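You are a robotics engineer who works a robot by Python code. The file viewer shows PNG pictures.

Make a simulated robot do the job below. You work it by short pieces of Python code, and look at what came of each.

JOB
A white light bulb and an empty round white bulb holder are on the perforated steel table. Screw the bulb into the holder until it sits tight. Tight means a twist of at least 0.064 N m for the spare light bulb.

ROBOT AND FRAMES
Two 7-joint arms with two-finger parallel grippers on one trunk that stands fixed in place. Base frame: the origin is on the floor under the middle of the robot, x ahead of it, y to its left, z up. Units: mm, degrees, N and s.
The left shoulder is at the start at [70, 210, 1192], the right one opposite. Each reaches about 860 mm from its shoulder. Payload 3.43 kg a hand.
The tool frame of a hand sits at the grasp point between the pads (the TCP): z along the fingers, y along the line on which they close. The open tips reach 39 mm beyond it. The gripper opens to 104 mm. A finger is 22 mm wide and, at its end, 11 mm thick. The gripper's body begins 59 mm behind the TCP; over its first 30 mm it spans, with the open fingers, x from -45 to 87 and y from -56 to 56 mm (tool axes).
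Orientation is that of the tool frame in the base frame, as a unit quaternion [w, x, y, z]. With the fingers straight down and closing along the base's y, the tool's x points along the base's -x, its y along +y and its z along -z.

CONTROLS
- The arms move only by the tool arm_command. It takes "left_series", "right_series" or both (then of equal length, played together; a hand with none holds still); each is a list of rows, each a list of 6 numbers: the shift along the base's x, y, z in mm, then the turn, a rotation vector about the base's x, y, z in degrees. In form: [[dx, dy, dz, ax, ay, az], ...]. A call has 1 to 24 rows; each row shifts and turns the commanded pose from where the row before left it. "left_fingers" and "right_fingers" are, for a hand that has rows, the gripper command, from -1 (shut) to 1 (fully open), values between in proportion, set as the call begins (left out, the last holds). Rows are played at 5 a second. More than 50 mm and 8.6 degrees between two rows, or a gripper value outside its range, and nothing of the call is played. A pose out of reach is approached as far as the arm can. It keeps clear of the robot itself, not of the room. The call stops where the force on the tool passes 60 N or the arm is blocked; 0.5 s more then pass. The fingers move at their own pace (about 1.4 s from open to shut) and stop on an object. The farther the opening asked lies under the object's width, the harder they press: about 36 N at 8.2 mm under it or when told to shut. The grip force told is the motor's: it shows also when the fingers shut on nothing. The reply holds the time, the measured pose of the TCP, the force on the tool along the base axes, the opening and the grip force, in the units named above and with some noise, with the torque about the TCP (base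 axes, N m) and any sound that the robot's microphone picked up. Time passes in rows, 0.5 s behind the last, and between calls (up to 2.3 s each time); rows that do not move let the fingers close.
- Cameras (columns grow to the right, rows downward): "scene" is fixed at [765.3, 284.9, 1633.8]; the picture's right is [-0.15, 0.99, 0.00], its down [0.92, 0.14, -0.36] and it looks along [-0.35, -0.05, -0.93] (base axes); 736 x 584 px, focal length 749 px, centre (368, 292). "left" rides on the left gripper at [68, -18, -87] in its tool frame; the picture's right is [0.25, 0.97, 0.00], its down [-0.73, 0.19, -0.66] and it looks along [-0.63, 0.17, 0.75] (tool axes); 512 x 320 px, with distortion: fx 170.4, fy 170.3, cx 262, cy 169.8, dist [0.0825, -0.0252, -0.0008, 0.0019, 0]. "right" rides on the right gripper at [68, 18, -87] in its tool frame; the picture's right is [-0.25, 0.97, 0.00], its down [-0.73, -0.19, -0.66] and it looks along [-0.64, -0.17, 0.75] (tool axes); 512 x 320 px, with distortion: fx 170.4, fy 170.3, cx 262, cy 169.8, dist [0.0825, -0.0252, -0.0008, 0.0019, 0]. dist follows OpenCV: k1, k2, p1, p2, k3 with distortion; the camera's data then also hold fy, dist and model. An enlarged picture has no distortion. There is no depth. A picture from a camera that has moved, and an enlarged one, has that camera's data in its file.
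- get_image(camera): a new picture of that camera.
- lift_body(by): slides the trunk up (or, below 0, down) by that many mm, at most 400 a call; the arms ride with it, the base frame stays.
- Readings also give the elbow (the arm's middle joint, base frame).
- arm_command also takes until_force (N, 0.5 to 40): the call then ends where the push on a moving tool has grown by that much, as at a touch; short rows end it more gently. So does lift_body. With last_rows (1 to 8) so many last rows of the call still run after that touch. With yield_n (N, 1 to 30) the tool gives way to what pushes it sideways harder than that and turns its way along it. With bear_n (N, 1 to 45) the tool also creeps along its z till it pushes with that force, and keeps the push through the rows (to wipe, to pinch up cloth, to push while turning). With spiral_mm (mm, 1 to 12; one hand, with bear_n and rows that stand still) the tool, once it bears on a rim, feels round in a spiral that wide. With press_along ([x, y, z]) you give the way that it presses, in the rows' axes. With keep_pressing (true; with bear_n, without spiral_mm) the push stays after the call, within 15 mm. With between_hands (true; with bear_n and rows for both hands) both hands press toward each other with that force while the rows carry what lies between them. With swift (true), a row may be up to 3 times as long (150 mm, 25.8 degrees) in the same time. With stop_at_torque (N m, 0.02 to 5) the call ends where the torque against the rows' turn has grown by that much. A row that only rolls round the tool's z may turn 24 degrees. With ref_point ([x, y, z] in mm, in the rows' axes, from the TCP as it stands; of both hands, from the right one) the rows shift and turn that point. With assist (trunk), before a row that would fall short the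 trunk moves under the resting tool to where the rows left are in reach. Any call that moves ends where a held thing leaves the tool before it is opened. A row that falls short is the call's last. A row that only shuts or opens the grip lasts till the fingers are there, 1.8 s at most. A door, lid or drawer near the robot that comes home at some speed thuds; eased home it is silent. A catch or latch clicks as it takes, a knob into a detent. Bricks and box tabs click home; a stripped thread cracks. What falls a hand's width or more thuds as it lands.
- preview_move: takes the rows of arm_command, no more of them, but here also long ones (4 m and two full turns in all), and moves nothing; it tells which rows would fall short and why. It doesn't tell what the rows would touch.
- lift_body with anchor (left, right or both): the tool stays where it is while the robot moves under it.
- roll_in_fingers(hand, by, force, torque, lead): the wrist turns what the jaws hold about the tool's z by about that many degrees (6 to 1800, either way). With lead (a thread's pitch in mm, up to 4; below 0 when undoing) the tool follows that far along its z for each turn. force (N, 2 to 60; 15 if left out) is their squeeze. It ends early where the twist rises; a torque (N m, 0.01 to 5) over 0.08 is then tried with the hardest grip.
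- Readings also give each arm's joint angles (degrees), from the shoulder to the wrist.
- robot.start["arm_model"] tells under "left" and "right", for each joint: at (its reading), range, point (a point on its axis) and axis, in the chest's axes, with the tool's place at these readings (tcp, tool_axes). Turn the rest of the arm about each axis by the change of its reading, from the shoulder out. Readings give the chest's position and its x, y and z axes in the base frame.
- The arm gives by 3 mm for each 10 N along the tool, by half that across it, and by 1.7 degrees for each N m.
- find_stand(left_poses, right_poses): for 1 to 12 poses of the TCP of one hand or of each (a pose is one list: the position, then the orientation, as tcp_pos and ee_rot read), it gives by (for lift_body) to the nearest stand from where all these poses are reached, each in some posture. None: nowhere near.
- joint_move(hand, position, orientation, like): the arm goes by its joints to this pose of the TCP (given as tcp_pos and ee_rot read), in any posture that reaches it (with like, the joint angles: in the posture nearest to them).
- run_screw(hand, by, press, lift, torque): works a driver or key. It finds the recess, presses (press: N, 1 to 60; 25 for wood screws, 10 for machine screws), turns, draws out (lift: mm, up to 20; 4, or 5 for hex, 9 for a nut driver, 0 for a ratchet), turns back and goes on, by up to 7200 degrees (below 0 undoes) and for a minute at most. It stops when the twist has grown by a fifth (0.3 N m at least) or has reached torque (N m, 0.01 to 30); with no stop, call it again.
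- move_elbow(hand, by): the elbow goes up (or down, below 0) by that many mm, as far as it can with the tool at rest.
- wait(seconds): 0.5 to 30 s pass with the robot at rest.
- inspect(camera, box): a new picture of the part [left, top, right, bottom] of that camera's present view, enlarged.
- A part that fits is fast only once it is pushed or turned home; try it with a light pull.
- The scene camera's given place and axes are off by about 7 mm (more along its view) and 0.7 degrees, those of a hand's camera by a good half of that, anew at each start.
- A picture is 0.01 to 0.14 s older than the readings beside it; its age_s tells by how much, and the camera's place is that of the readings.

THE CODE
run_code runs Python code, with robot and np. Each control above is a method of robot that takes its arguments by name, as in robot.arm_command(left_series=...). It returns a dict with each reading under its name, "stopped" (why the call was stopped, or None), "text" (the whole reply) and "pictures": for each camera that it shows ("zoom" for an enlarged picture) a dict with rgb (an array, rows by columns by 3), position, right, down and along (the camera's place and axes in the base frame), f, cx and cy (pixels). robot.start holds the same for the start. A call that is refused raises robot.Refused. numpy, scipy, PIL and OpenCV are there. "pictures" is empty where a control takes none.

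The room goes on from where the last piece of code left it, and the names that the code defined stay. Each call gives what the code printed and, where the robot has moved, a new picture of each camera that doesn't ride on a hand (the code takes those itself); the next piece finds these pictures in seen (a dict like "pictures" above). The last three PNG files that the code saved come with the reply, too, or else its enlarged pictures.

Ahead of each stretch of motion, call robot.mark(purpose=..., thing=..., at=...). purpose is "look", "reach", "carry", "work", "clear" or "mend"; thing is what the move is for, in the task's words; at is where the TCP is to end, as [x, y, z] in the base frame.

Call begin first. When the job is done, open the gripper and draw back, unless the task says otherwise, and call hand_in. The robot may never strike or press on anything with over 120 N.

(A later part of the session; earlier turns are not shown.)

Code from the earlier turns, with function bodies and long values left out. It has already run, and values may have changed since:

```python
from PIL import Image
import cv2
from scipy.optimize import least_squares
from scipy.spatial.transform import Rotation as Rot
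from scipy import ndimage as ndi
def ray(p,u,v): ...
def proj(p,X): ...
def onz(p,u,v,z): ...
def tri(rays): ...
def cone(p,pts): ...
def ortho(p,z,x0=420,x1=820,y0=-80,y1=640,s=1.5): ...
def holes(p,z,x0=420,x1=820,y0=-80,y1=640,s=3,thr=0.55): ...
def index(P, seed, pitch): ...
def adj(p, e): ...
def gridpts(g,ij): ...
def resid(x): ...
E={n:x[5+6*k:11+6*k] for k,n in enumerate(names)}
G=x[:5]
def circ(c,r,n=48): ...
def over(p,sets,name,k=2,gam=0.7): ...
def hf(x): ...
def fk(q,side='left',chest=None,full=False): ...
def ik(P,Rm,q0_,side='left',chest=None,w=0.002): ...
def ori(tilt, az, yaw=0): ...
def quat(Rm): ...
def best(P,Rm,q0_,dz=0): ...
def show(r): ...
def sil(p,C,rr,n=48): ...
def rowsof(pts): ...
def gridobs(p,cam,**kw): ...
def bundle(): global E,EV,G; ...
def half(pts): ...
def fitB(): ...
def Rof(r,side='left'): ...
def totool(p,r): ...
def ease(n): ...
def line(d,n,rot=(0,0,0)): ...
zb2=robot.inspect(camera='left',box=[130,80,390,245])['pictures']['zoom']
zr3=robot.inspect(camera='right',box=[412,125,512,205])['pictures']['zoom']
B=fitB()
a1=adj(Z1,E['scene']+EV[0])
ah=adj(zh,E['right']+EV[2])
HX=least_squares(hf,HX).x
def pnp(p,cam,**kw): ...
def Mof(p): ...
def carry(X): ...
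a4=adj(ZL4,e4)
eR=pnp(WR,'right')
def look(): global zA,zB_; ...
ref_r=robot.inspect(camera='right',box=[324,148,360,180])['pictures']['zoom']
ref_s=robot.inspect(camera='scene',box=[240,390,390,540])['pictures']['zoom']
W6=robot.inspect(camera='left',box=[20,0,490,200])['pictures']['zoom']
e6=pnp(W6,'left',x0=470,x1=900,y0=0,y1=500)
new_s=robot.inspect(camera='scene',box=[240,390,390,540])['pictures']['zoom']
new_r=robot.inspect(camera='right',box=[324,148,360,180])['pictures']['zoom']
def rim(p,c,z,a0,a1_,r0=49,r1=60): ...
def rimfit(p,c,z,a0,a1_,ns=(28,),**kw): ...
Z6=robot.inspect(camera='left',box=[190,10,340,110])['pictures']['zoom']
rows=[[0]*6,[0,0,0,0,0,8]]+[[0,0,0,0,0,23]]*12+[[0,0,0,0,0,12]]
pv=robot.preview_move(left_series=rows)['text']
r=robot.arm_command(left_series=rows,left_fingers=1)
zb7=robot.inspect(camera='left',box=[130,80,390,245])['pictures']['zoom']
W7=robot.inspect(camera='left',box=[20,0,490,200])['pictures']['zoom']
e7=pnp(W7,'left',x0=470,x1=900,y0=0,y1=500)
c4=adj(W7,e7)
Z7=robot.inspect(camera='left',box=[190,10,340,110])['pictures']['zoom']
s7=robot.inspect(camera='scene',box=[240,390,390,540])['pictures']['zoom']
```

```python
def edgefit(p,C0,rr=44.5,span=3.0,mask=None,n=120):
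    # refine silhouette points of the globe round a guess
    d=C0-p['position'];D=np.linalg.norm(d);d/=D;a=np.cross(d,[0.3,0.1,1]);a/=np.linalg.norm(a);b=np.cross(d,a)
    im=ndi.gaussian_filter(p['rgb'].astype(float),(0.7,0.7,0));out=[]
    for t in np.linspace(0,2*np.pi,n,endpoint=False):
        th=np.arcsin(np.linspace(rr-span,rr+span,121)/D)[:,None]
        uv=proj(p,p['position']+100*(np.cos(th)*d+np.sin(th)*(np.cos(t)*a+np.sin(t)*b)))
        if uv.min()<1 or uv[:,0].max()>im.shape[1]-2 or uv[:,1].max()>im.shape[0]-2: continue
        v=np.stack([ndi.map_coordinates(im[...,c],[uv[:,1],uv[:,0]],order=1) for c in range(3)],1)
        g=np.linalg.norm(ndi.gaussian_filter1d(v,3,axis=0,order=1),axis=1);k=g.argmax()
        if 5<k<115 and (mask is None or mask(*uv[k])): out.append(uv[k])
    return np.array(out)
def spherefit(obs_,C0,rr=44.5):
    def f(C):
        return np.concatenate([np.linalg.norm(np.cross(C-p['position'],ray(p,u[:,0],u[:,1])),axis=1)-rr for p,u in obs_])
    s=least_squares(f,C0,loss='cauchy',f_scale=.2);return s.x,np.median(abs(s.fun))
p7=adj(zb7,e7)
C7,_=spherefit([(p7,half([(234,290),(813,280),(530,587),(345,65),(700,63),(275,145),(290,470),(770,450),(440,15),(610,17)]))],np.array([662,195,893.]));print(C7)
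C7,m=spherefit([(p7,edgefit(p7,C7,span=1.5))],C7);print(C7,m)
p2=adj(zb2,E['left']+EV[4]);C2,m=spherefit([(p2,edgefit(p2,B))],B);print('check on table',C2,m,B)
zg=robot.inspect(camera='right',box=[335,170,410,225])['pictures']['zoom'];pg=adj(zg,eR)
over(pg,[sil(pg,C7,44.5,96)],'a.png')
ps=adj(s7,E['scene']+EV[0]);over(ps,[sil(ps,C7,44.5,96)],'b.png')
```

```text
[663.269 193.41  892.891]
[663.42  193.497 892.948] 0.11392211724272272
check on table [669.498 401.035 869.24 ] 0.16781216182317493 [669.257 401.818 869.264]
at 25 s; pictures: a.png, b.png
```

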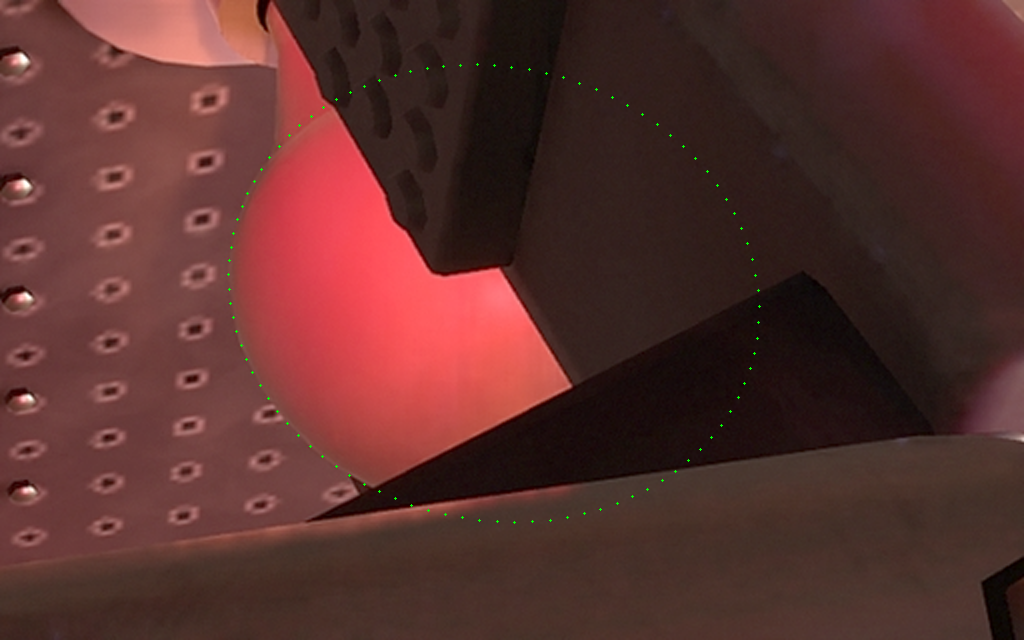

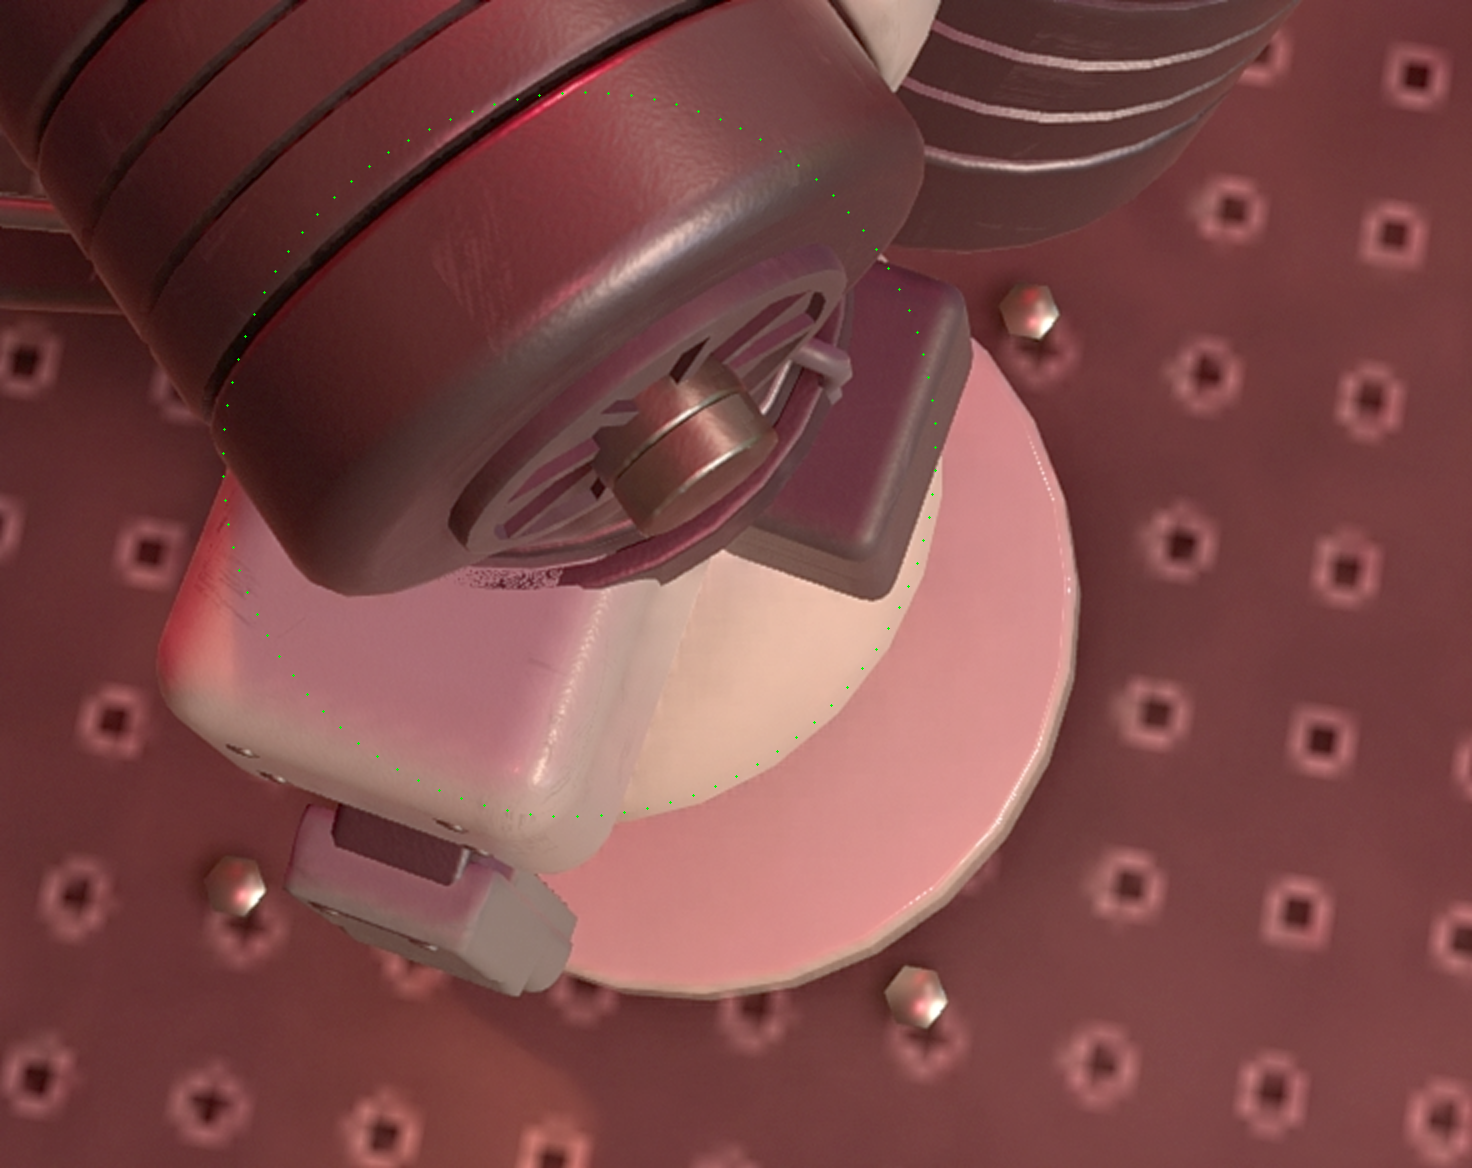

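```python
o=ortho(a1,HX[2],HX[0]-18,HX[0]+18,HX[1]-18,HX[1]+18,25)
o=(255*np.clip(o/160.,0,1)**.6).astype(np.uint8).copy()
for dep,col in ((22,(0,255,0)),(26,(0,255,255)),(30,(0,0,255))):
    uv=proj(a1,circ(HX[:3]-[0,0,dep],HX[4],90));P=onz(a1,uv[:,0],uv[:,1],HX[2])
    for x_,y_,_ in P: cv2.circle(o,(int((y_-HX[1]+18)*25),int((x_-HX[0]+18)*25)),1,col,-1)
Image.fromarray(o).save('a.png')
pr=adj(zr3,E['right']);over(pr,[circ(np.r_[B[:2],G[2]+h],13.1,36) for h in (0,26)],'b.png',k=4)
im=Image.open('b.png').crop((400,180,1000,560)).resize((1200,760));im.save('b.png')
```

```text
at 25 s; pictures: a.png, b.png
```

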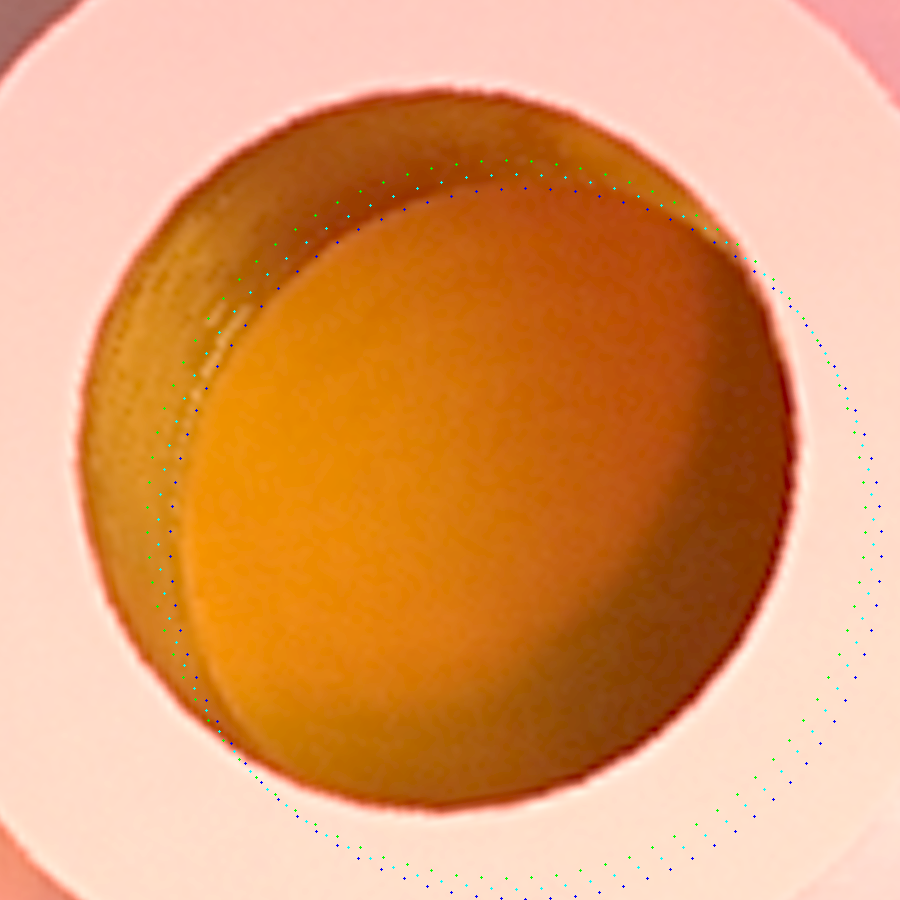

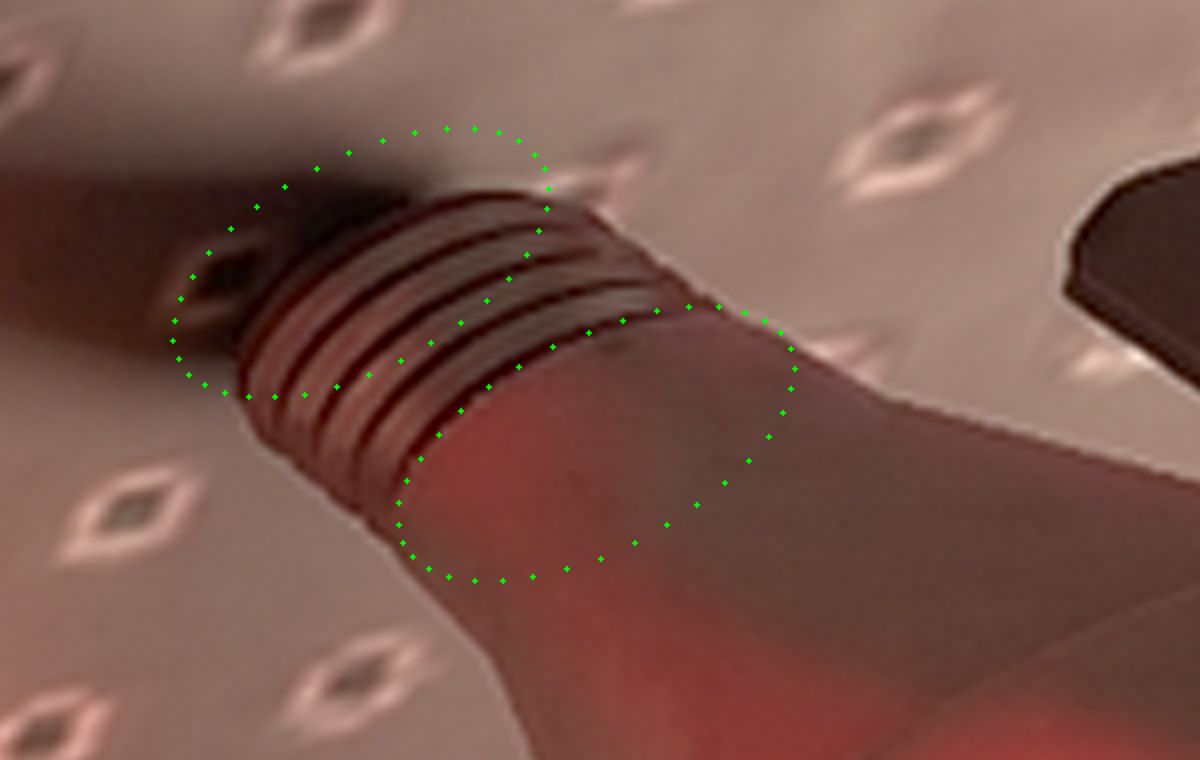

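```python
def state(held=True,tag=''):
    global c4,eL
    W=robot.inspect(camera='left',box=[20,0,490,200])['pictures']['zoom']
    eL=pnp(W,'left',x0=470,x1=900,y0=-60,y1=500);c4=adj(W,eL)
    g0=carry(B);print('hand axis: low',carry(np.r_[B[:2],G[2]]),'globe pt',g0)
    zb_=adj(robot.inspect(camera='left',box=[125,65,395,250])['pictures']['zoom'],eL)
    C,m=spherefit([(zb_,edgefit(zb_,g0,span=4.5))],g0);C,m=spherefit([(zb_,edgefit(zb_,C,span=1.2))],C);print('globe',C,round(m,2))
    s_=adj(robot.inspect(camera='scene',box=[240,390,390,540])['pictures']['zoom'],E['scene']+EV[0]);print('rim scene',rimfit(s_,HX[:2]+[-1,3],759,-20,110))
    Z=adj(robot.inspect(camera='left',box=[190,10,340,110])['pictures']['zoom'],eL)
    v=Z['position'][:2]-HX[:2];az=np.degrees(np.arctan2(v[1],v[0]));print('rim hand',rimfit(Z,HX[:2]+[-1,1],770,az-85,az+85))
    look();return C
robot.mark(purpose='work',thing='white light bulb',at=[664.0,195.5,892.5])
r=robot.arm_command(left_series=[[0.5,-2.2,0,0,0,0],[0]*6,[0]*6],left_fingers=84/52-1);show(r)
rows=[[-1,0.8,0,0,0,-8]]+[[0,0,0,0,0,-15]]*10+[[0,0,0,0,0,-8]]
r=robot.arm_command(left_series=rows,bear_n=7,stop_at_torque=0.09);show(r);r8=r
C8=state()
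```

```text
stopped None
time_s 25.9
left_tcp_pos [661.9, 194.4, 896.0]
left_ee_rot [0.0, -0.643, 0.766, 0.002]
left_contact_force [-0.5, 0.0, -0.1]
left_mean force [0.24, -0.53, 0.13]
left_torque [-0.04, -0.02, 0.03]
left_gripper_width 89.6
left_grip_force 17.4
left_joint angles [59.5, -4.0, 22.8, 48.3, -56.5, -116.3, 124.9]
left_elbow [387.5, 195.1, 1037.8]
left joints allow a turn about the tool's z of [330.0, -160.0]
trunk travel left (down, up) [-687.0, 253.0]
chest position [6.4, 0.5, 1193.1]
stopped None
time_s 28.7
left_tcp_pos [662.1, 193.6, 892.1]
left_ee_rot [0.0, 0.682, 0.731, 0.0]
left_contact_force [-1.6, -3.2, 4.6]
left_torque [0.0, 0.07, -0.01]
left_gripper_width 89.6
left_grip_force 17.6
left_joint angles [73.2, 5.2, 4.6, 17.3, -82.7, -92.8, -9.6]
left_elbow [416.4, 244.1, 1119.9]
left joints allow a turn about the tool's z of [160.0, -330.0]
trunk travel left (down, up) [-687.0, 253.0]
chest position [4.0, 0.6, 1192.1]
76 offset [ 0.256 -2.021]
pnp [ 0.272 -1.427 -0.647  0.004  0.23  -0.325] 0.5728651258408775
hand axis: low [661.101 195.693 779.993] globe pt [661.63  195.9   891.457]
globe [661.238 196.517 891.364] 0.14
rim scene (array([660.809, 202.706,  54.202]), [(28, 0.117, 6.28)])
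rim hand (array([660.894, 201.178,  54.861]), [(28, 0.13, 5.82)])
at 29 s; pictures: scene, a.png, b.png
```

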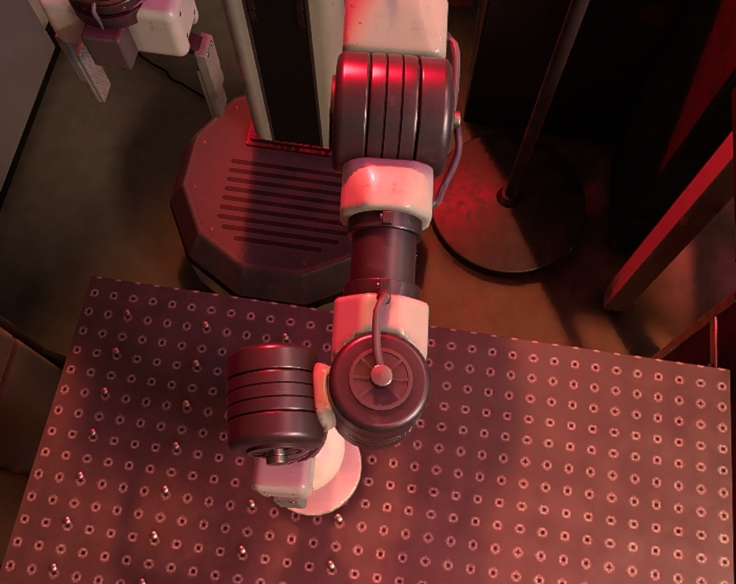

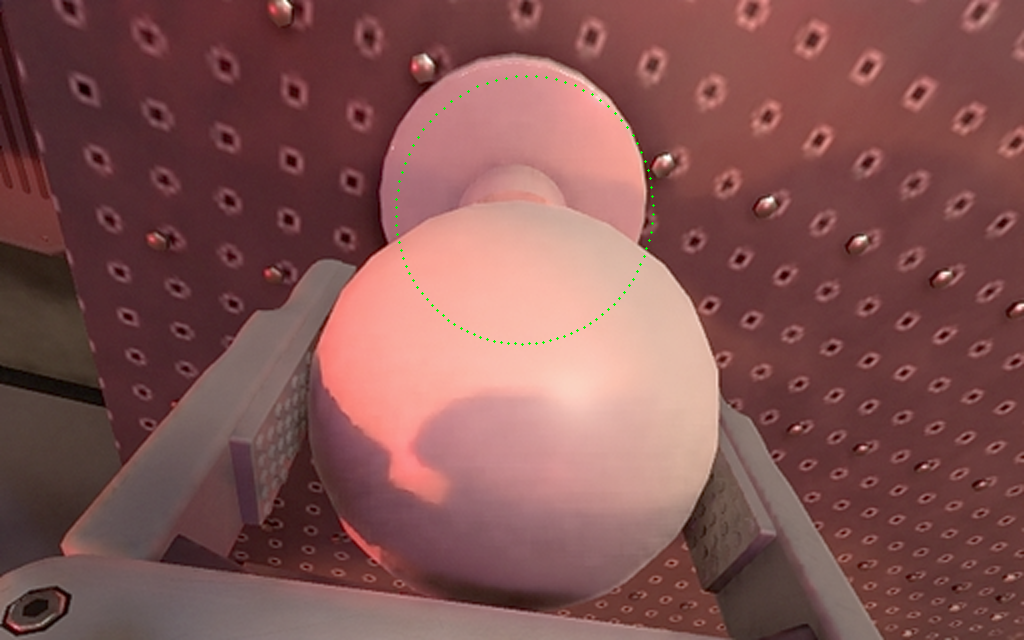

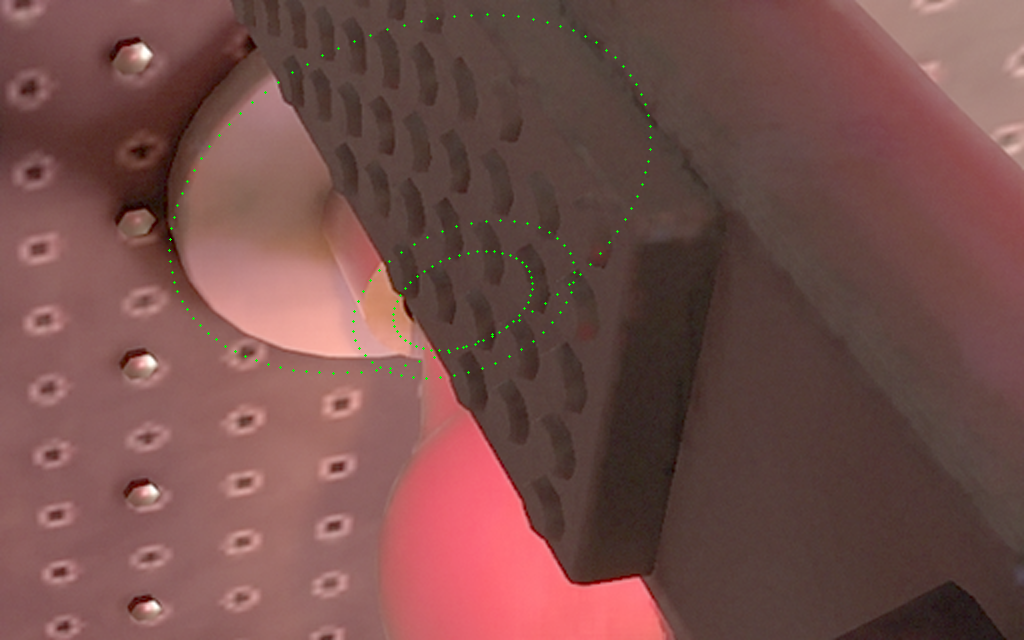

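```python
WR=robot.inspect(camera='right',box=[215,60,470,230])['pictures']['zoom'];eR8=pnp(WR,'right')
n8=robot.inspect(camera='right',box=[324,148,360,180])['pictures']['zoom'];p8=adj(n8,eR8)
def hset(c,tilt=(0,0)):
    Rm=Rot.from_rotvec(np.radians([tilt[0],tilt[1],0])).as_matrix();o=np.r_[c,G[2]+54*np.radians(np.hypot(*tilt))]
    return [o+circ([0,0,z-G[2]],rr,n)@Rm.T for z,rr,n in ((HX[2],HX[3],72),(HX[2],HX[4],48),(HX[5],HX[6],140),(HX[5],HX[3],72))]
over(adj(ref_r,eR),hset(HX[:2]),'a.png');over(p8,hset([660.8,201.1]),'b.png')
Z8=adj(robot.inspect(camera='left',box=[190,10,340,110])['pictures']['zoom'],eL);over(Z8,hset([660.8,201.1]),'c.png')
```

```text
201 offset [-0.778 -2.012]
pnp [ 1.099  0.247 -1.309  0.023  0.022  0.076] 0.3204184006955737
at 29 s; pictures: a.png, b.png, c.png
```

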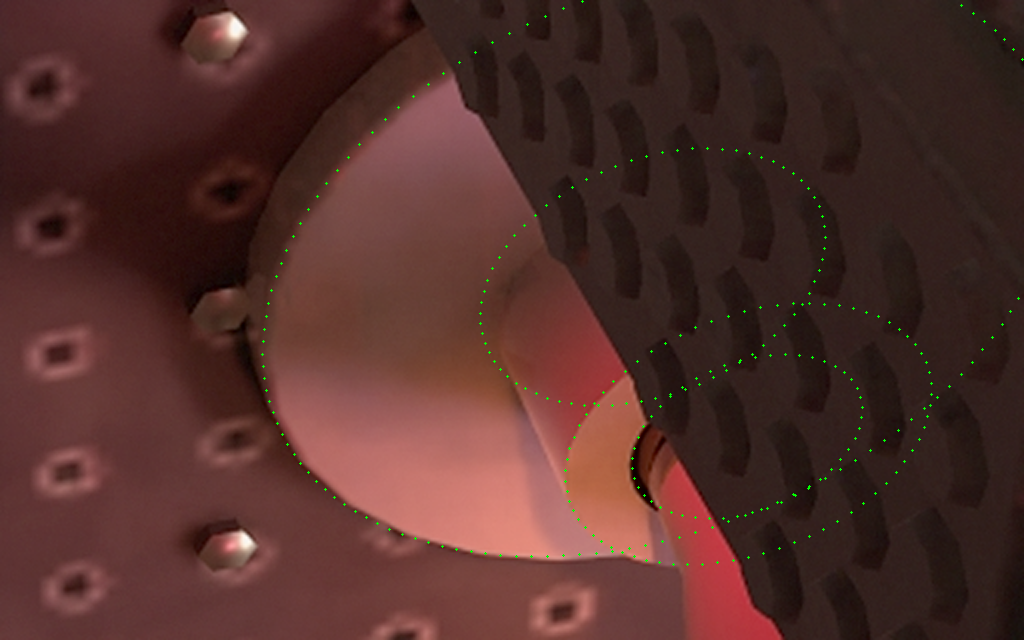

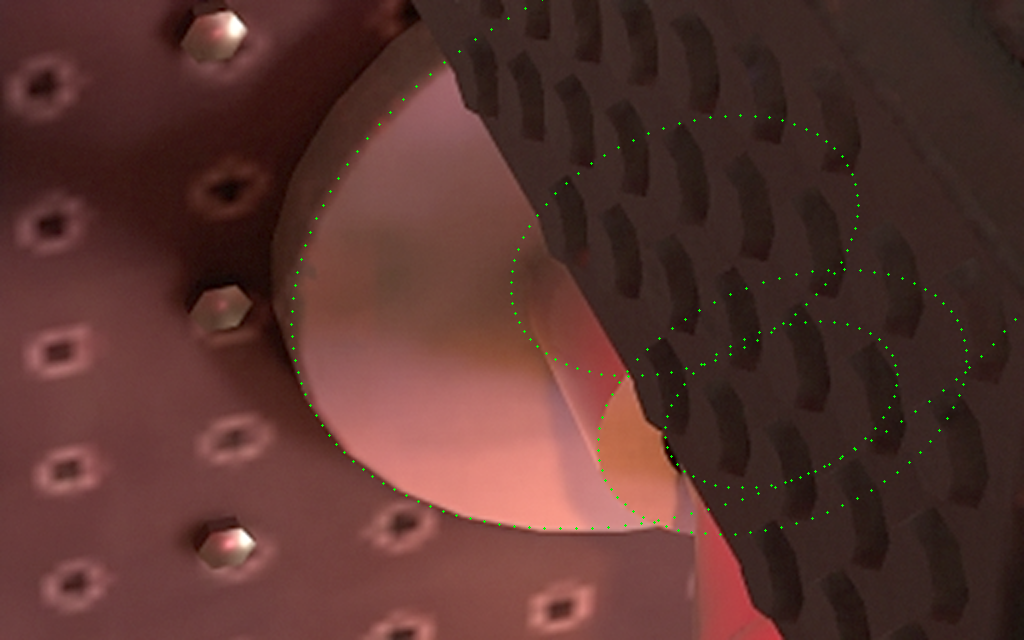

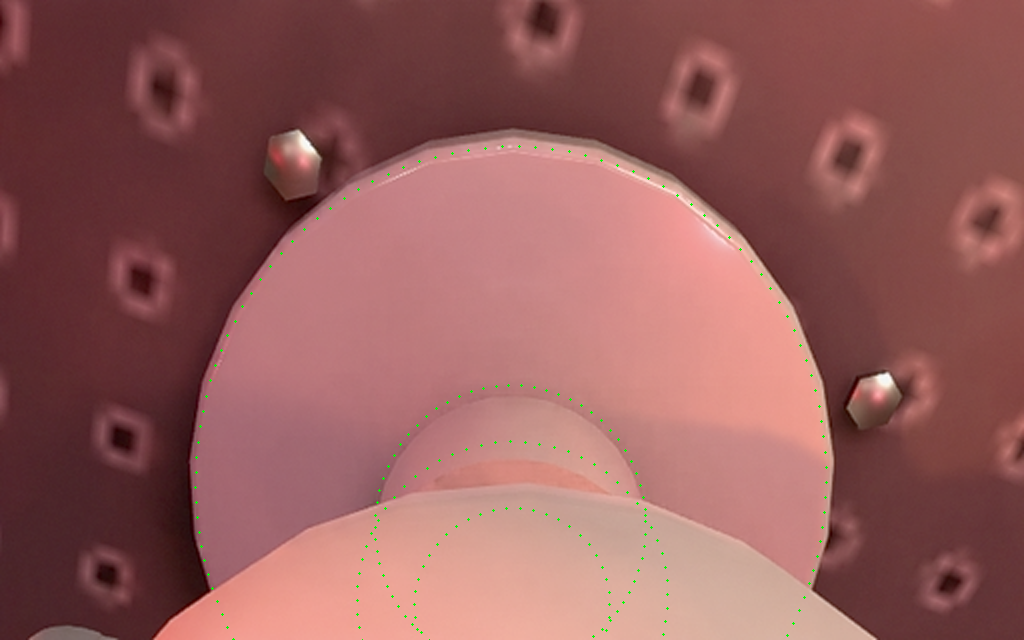

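```python
def hcirc(x,h,rr,n=360):
    Rm=Rot.from_rotvec(np.radians([x[2],x[3],0])).as_matrix()
    return np.r_[x[0],x[1],x[4]]+circ([0,0,h],rr,n)@Rm.T
def onplane_r(p,pts,x,h):
    Rm=Rot.from_rotvec(np.radians([x[2],x[3],0])).as_matrix();n=Rm[:,2];c=np.r_[x[0],x[1],x[4]]+n*h
    pts=half(pts);d=ray(p,pts[:,0],pts[:,1]);P=p['position']+d*(((c-p['position'])@n)/(d@n))[:,None]
    return np.linalg.norm(P-c,axis=1)
# holder as it stood at the start: scene, right and left views
def f0(x):
    return np.concatenate([onplane_r(a1,[(661,406),(494,578),(822,572),(652,741)],x,x[5])-x[6],onplane_r(a1,[(661,467),(555,575),(762,571),(655,678)],x,x[5])-x[7],
     onplane_r(ah,[(461,451),(479,401),(510,373),(480,501),(540,526),(590,527)],x,x[5])-x[6],onplane_r(ah,[(514,445),(526,414),(530,478),(575,492)],x,x[5])-x[7],
     onplane_r(a1,[(700,236),(315,640),(1060,600),(680,996),(430,345)],x,0)-x[8],onplane_r(ah,[(223,350),(255,250),(350,148),(265,455),(420,521)],x,0)-x[8],
     onplane_r(a4,[(435,82),(219,320),(646,320),(280,152),(590,155)],x,0)-x[8],onplane_r(a4,[(437,275)],x,x[5])-x[6],onplane_r(a4,[(437,319)],x,x[5])-x[7]])
s=least_squares(f0,[665,197,0,0,770,34,23,14.5,54]);print(s.x,np.std(s.fun));H0=s.x
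def f8(y):
    x=np.r_[y,H0[5:]]
    return np.concatenate([onplane_r(Z8,[(512,146),(193,460),(829,460),(300,240),(735,243)],x,0)-x[8],onplane_r(Z8,[(515,461),(445,477),(590,482)],x,x[5])-x[6],
      onplane_r(p8,[(298,330),(340,185),(447,67),(350,452),(550,532)],x,0)-x[8],onplane_r(p8,[(599,445),(628,374),(630,510)],x,x[5])-x[6]])
s=least_squares(f8,H0[:5]);print(s.x,np.std(s.fun));H8=np.r_[s.x,H0[5:]]
nH=Rot.from_rotvec(np.radians([H8[2],H8[3],0])).as_matrix()[:,2];print('holder axis at globe height',np.r_[H8[:2],H8[4]]+nH*(C8[2]-H8[4]),'globe',C8)
over(Z8,[hcirc(H8,0,H8[8],140),hcirc(H8,H8[5],H8[6],72)],'a.png')
print('studs',onz(a1,[514,458,187,152,118],[156,498,104,270,443],762))
```

```text
[665.014 197.696   2.067   0.41  771.058  33.786  23.212  14.552  54.306] 0.2482607960295568
[660.756 201.427   2.331   1.028 772.257] 0.373684534783437
holder axis at globe height [662.891 196.583 891.246] globe [661.238 196.517 891.364]
studs [[613.576 239.557 762.   ]
 [712.823 239.843 762.   ]
 [613.577 139.911 762.   ]
 [663.455 139.798 762.   ]
 [713.22  140.389 762.   ]]
at 29 s; pictures: a.png
```

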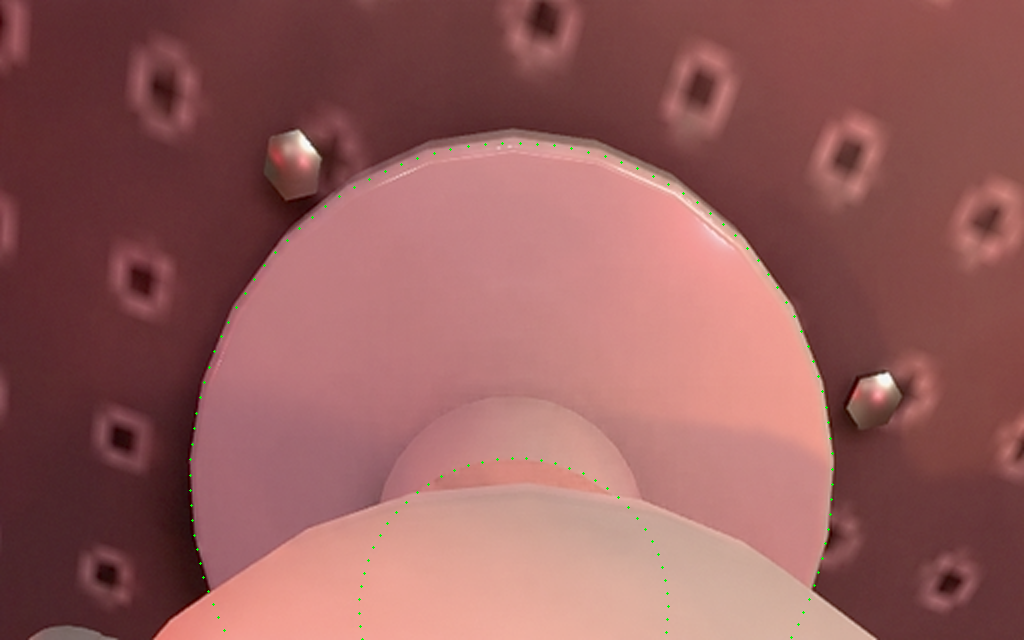

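```python
tl=np.array([2.3,0.3,0]);tzv=Rot.from_rotvec(np.radians(tl)).apply([0,0,-1.])
def roll(a,sh=(0,0,0)): return [float(v) for v in np.r_[sh,tzv*a]]
rows=[[0,-0.6,0]+[float(v) for v in tl],roll(8)]+[roll(15)]*8+[roll(8)]
print(robot.preview_move(left_series=rows)['text'])
robot.mark(purpose='work',thing='white light bulb',at=[662.0,193.5,890.7])
r=robot.arm_command(left_series=rows,bear_n=8,stop_at_torque=0.09);show(r);r9=r
C9=state()
```

```text
every row is in reach
stopped stopped in row 9 (left hand): the torque grew by the amount asked; the commanded pose is now the measured one
time_s 31.3
left_tcp_pos [662.6, 195.6, 892.2]
left_ee_rot [-0.021, 0.996, 0.084, 0.0]
left_contact_force [1.3, 0.9, 0.9]
left_torque [0.01, -0.05, -0.02]
left_gripper_width 89.6
left_grip_force 17.6
left_joint angles [76.7, 5.7, -8.1, 12.6, -81.9, -83.1, -92.0]
left_elbow [422.5, 239.8, 1140.0]
left joints allow a turn about the tool's z of [80.0, -360.0]
trunk travel left (down, up) [-688.0, 252.0]
chest position [6.0, 1.3, 1191.6]
stopped in row 9 (left hand) the torque grew by the amount asked; the commanded pose is now the measured one
111 offset [-0.187 -1.051]
pnp [-0.805 -0.551 -0.551 -0.041 -0.028  0.033] 0.48684902622956805
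hand axis: low [663.282 201.678 779.251] globe pt [663.947 196.653 890.602]
globe [664.601 197.047 890.643] 0.13
rim scene (array([665.69 , 205.38 ,  52.778]), [(28, 0.07, -4.36)])
rim hand (array([664.654, 202.862,  54.571]), [(28, 0.116, 5.7)])
at 31 s; pictures: scene, a.png, b.png
```

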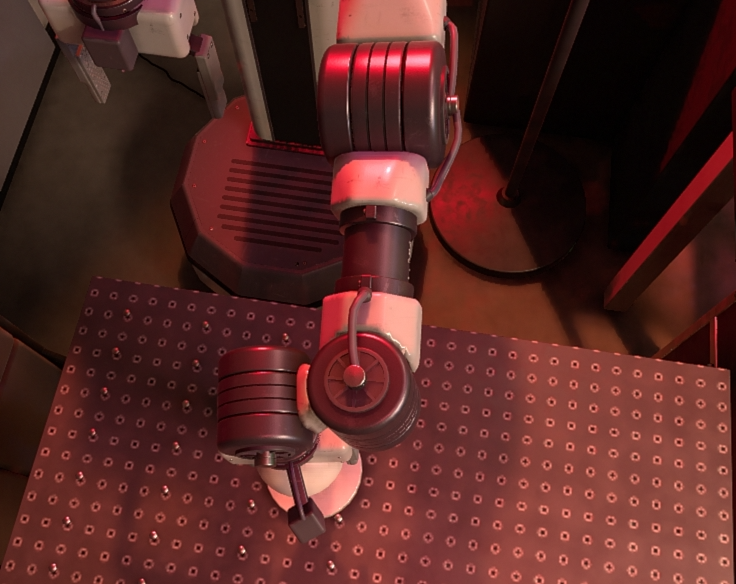

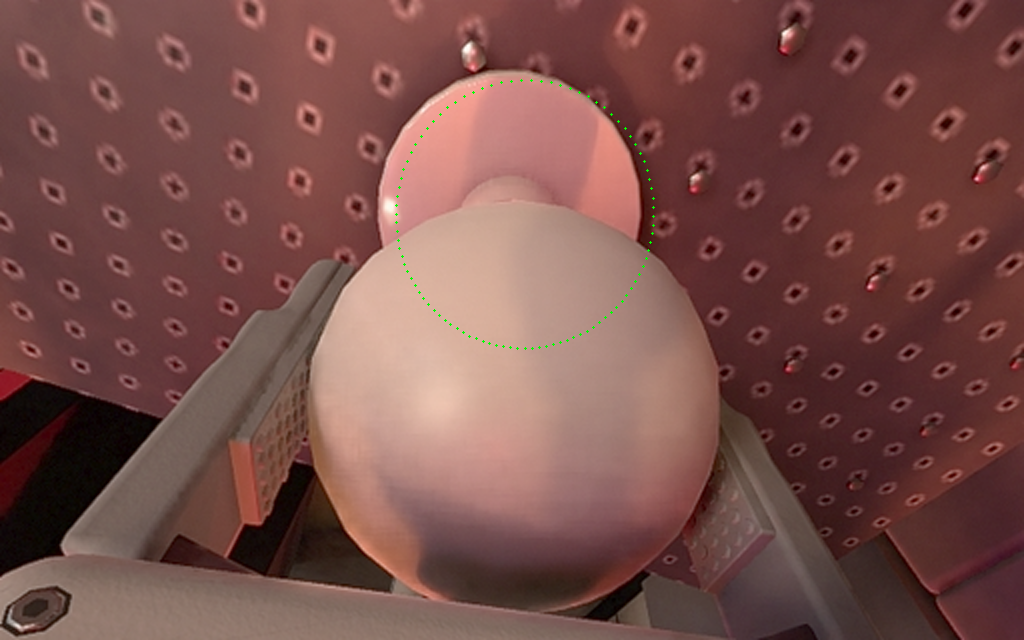

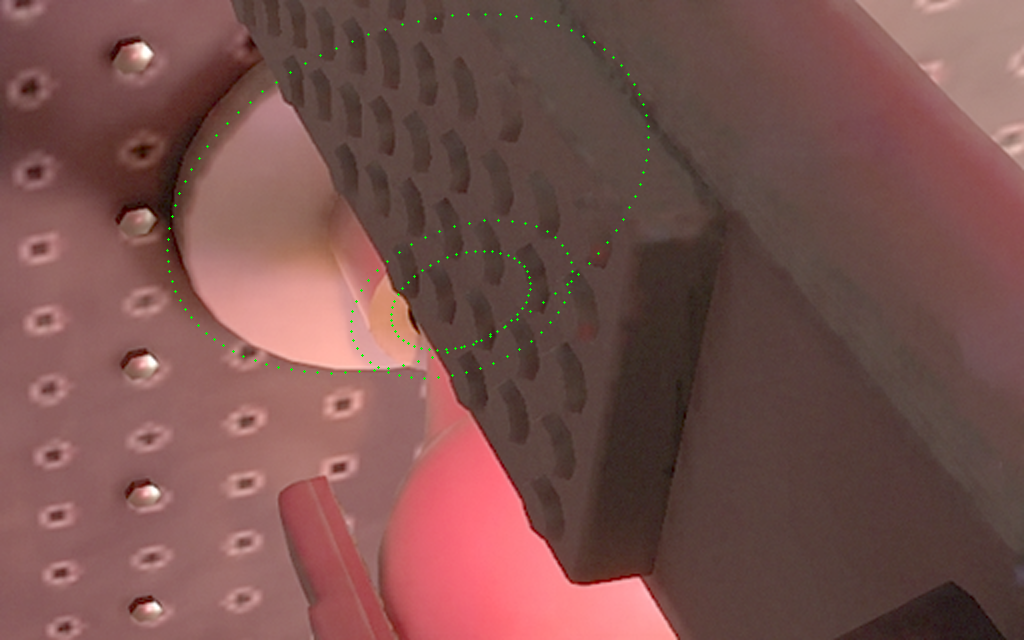

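```python
tzv=Rof(r)[:,2]
robot.mark(purpose='work',thing='white light bulb',at=[662.6,195.6,891.0])
rows=[[0]*6]*3+[roll(3)]*16
r=robot.arm_command(left_series=rows,bear_n=13,stop_at_torque=0.18);show(r);r10=r
def yawof(r): 
    M=Rof(r);return np.degrees(np.arctan2(-M[1,0],-M[0,0]))
print(yawof(r9),yawof(r10))
C10=state()
```

```text
stopped stopped in row 6 (left hand): the torque grew by the amount asked; the commanded pose is now the measured one
time_s 33.0
left_tcp_pos [663.0, 196.0, 892.7]
left_ee_rot [-0.02, 0.999, 0.046, 0.004]
left_contact_force [0.6, -1.0, 2.1]
left_torque [0.03, -0.09, -0.1]
left_gripper_width 89.6
left_grip_force 17.3
left_joint angles [76.5, 5.8, -8.9, 13.3, -82.3, -82.2, -95.8]
left_elbow [423.6, 240.3, 1139.4]
left joints allow a turn about the tool's z of [70.0, -360.0]
trunk travel left (down, up) [-688.0, 252.0]
chest position [5.5, 1.2, 1191.6]
stopped in row 6 (left hand) the torque grew by the amount asked; the commanded pose is now the measured one
-170.36270180929802 -174.7383812132509
119 offset [-0.994 -1.85 ]
pnp [-0.695 -0.553 -2.093  0.029 -0.067 -0.02 ] 0.5078503537887039
hand axis: low [665.169 201.506 779.215] globe pt [664.755 196.417 890.564]
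globe [665.501 196.749 890.635] 0.14
rim scene (array([664.665, 203.678,  53.994]), [(28, 0.135, 3.6)])
rim hand (array([663.991, 202.45 ,  54.568]), [(28, 0.131, 3.6)])
at 33 s; pictures: scene, a.png, b.png
```

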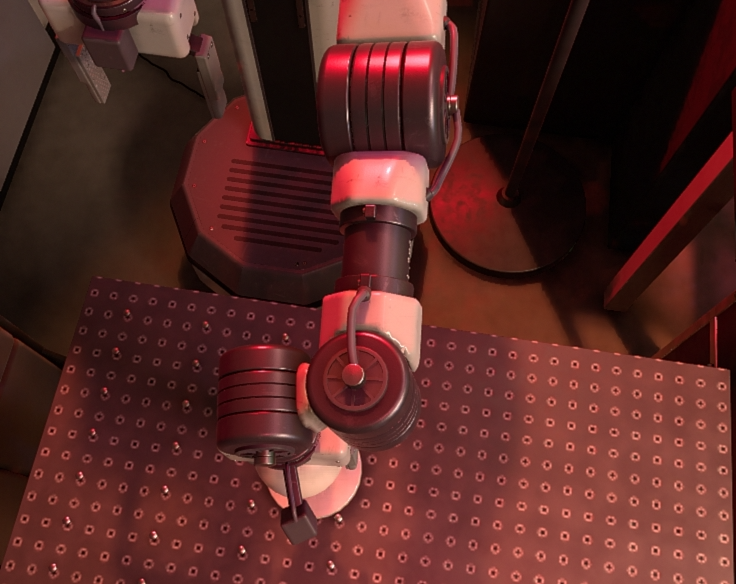

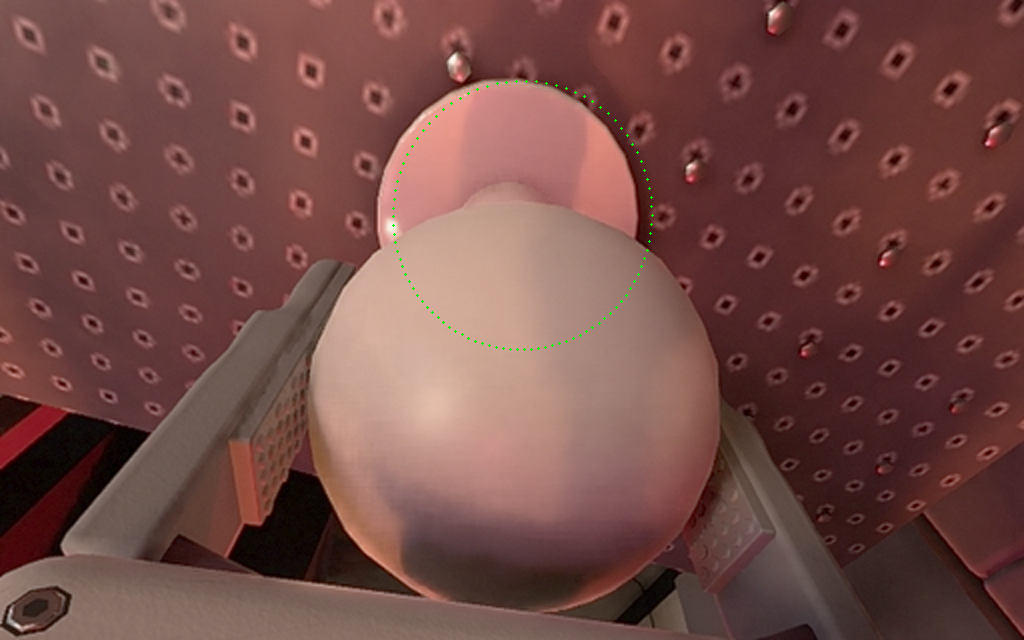

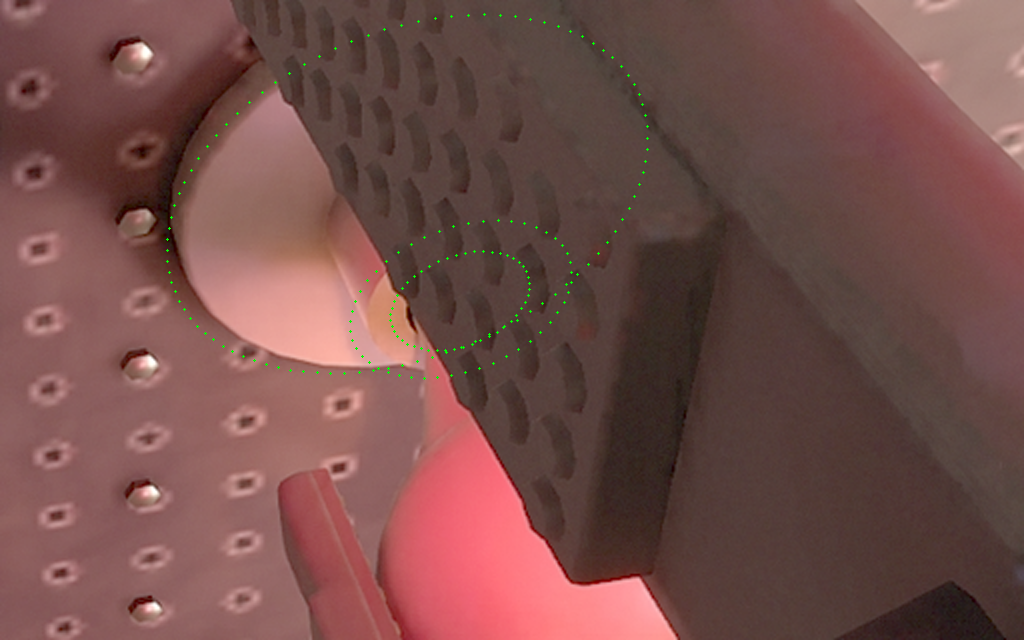

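```python
print(r10['text'][-400:])
tzv=Rof(r)[:,2]
robot.mark(purpose='work',thing='white light bulb',at=[663.0,196.0,891.5])
rows=[[0]*6]*2+[roll(1.2)]*5+[[0]*6]
r=robot.arm_command(left_series=rows,bear_n=9,stop_at_torque=0.55);show(r);r11=r
print(yawof(r10),yawof(r11),'twist about tool axis',-np.dot(r['left_torque'],tzv))
C11=state()
```

```text
.0, -55.8, 30.5, -153.8]
right_elbow: [338.9, -208.8, 1426.4]
left joints allow a turn about the tool's z of: [70.0, -360.0]
trunk travel left (down, up): [-688.0, 252.0]
chest position: [5.5, 1.2, 1191.6]
chest axes: [[1.0, -0.0001, -0.0045], [0.0001, 1.0, -0.0006], [0.0045, 0.0006, 1.0]]
stopped in row 6 (left hand): the torque grew by the amount asked; the commanded pose is now the measured one
stopped None
time_s 35.2
left_tcp_pos [664.9, 195.5, 892.9]
left_ee_rot [-0.019, 1.0, 0.001, 0.007]
left_contact_force [-1.0, 0.3, 10.9]
left_torque [-0.08, 0.01, 0.12]
left_gripper_width 89.6
left_grip_force 17.2
left_joint angles [76.3, 5.9, -9.6, 13.7, -81.7, -81.3, -101.6]
left_elbow [418.6, 240.6, 1139.0]
left joints allow a turn about the tool's z of [70.0, -360.0]
trunk travel left (down, up) [-688.0, 252.0]
chest position [3.4, 1.3, 1193.2]
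-174.7383812132509 -179.9006801063238 twist about tool axis 0.11998904583856805
117 offset [-1.444  0.691]
pnp [ 0.759 -0.816 -0.008  0.109 -0.024  0.041] 0.5301910248413875
hand axis: low [666.898 201.487 779.128] globe pt [665.368 196.565 890.475]
globe [666.144 196.814 890.598] 0.12
rim scene (array([665.077, 203.721,  54.142]), [(28, 0.092, 1.42)])
rim hand (array([664.715, 202.586,  54.532]), [(28, 0.132, -1.16)])
at 35 s; pictures: scene, a.png, b.png
```

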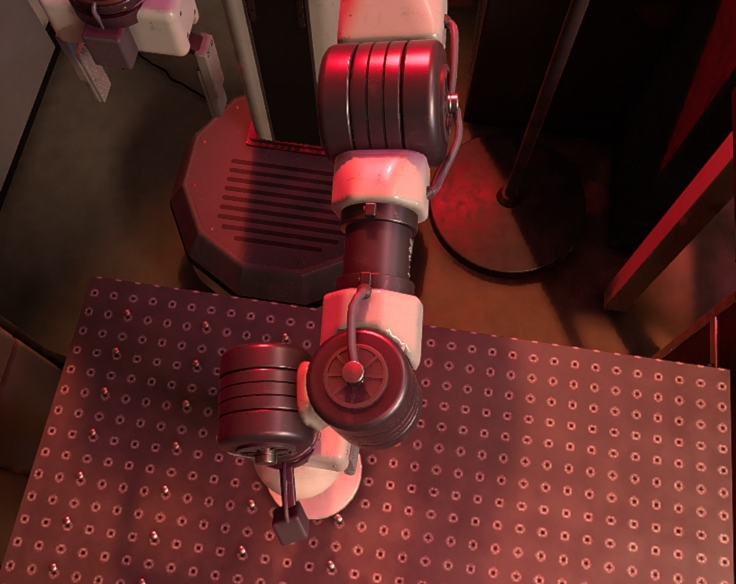

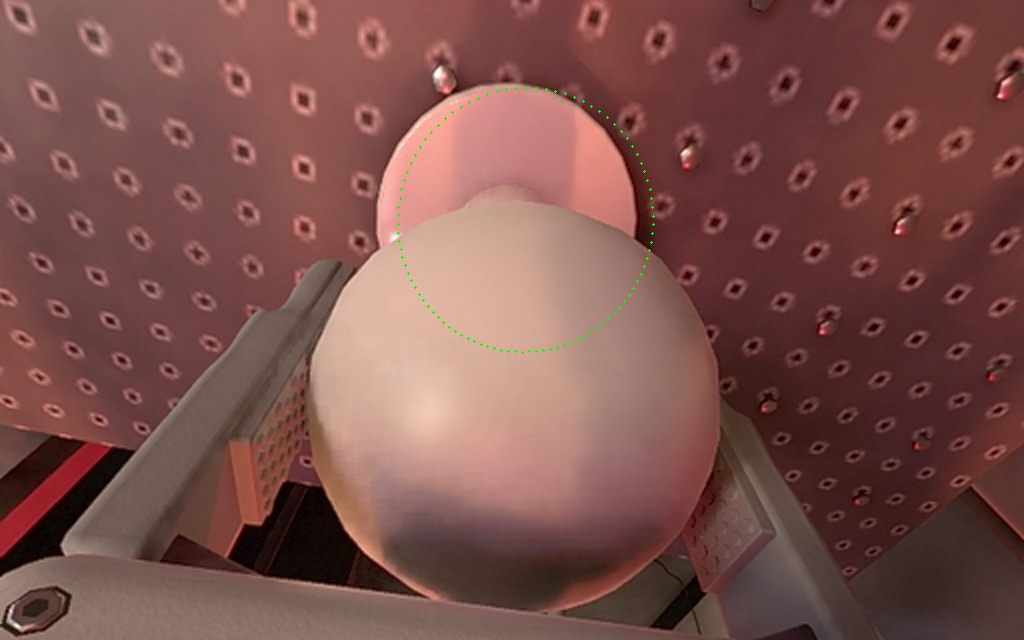

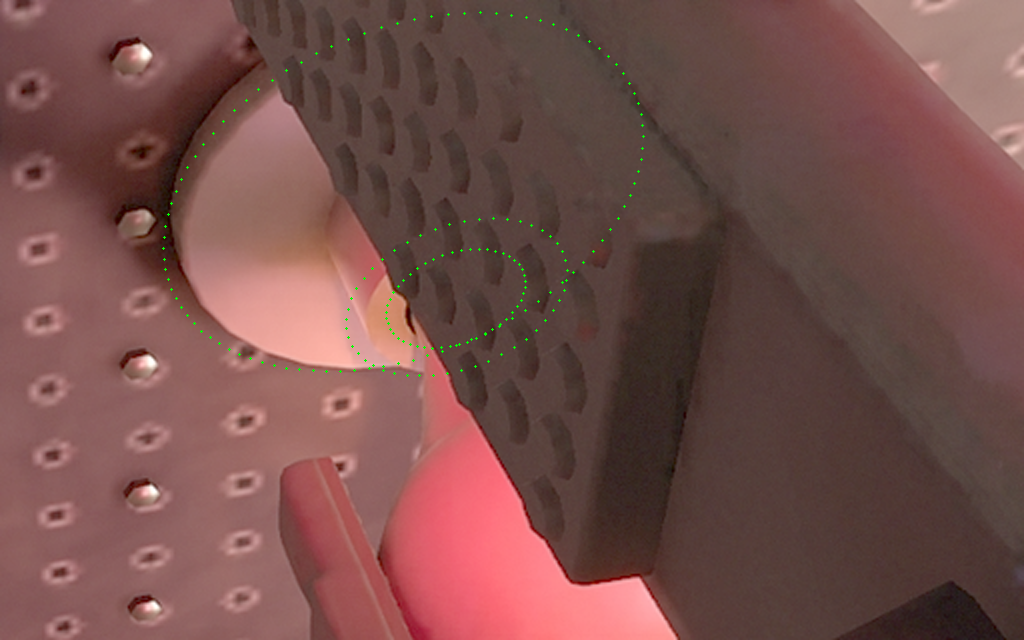

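```python
# floor of the socket from the first picture, with the holder's tilt
fl=np.array([(183,530),(200,400),(260,305),(340,235),(440,195),(540,187),(200,670)],float)
P=np.stack([HX[0]-18+fl[:,1]/25,HX[1]-18+fl[:,0]/25,np.full(len(fl),HX[2])],1);uv=(proj(a1,P)+.5)*2-.5
s=least_squares(lambda d:onplane_r(a1,uv,H0,H0[5]-d[0])-H0[7],[27.]);print('socket depth',s.x,np.std(s.fun))
print('cap depth',H0[4]+H0[5]-(C11[2]-(B[2]-G[2])))
n=12;wz=np.r_[ease(9),np.zeros(n-9)];wl=np.r_[np.zeros(4),ease(n-4)]
up=-tzv*115
rows=[[0,0,2,0,0,0],[0,0,1,0,0,0],[0,0,0,0,0,0]]+[[float(v) for v in np.r_[up*b+np.array([-70,20,0])*a,0,0,0]] for a,b in zip(wl,wz)]
print(robot.preview_move(left_series=rows)['text'])
```

```text
socket depth [27.462] 0.22557170344344435
cap depth 25.710934067354856
left hand would fall short: row 8, 9, 10, 11, 12, 13, 14 (row 8: joint 4, 5 at its end (1 is at the shoulder); short by 10.0 mm and 0.0 degrees; another posture of the arm reaches the last pose; with assist the robot looks for a place from which the rows are in reach)
at 35 s; pictures: scene
```

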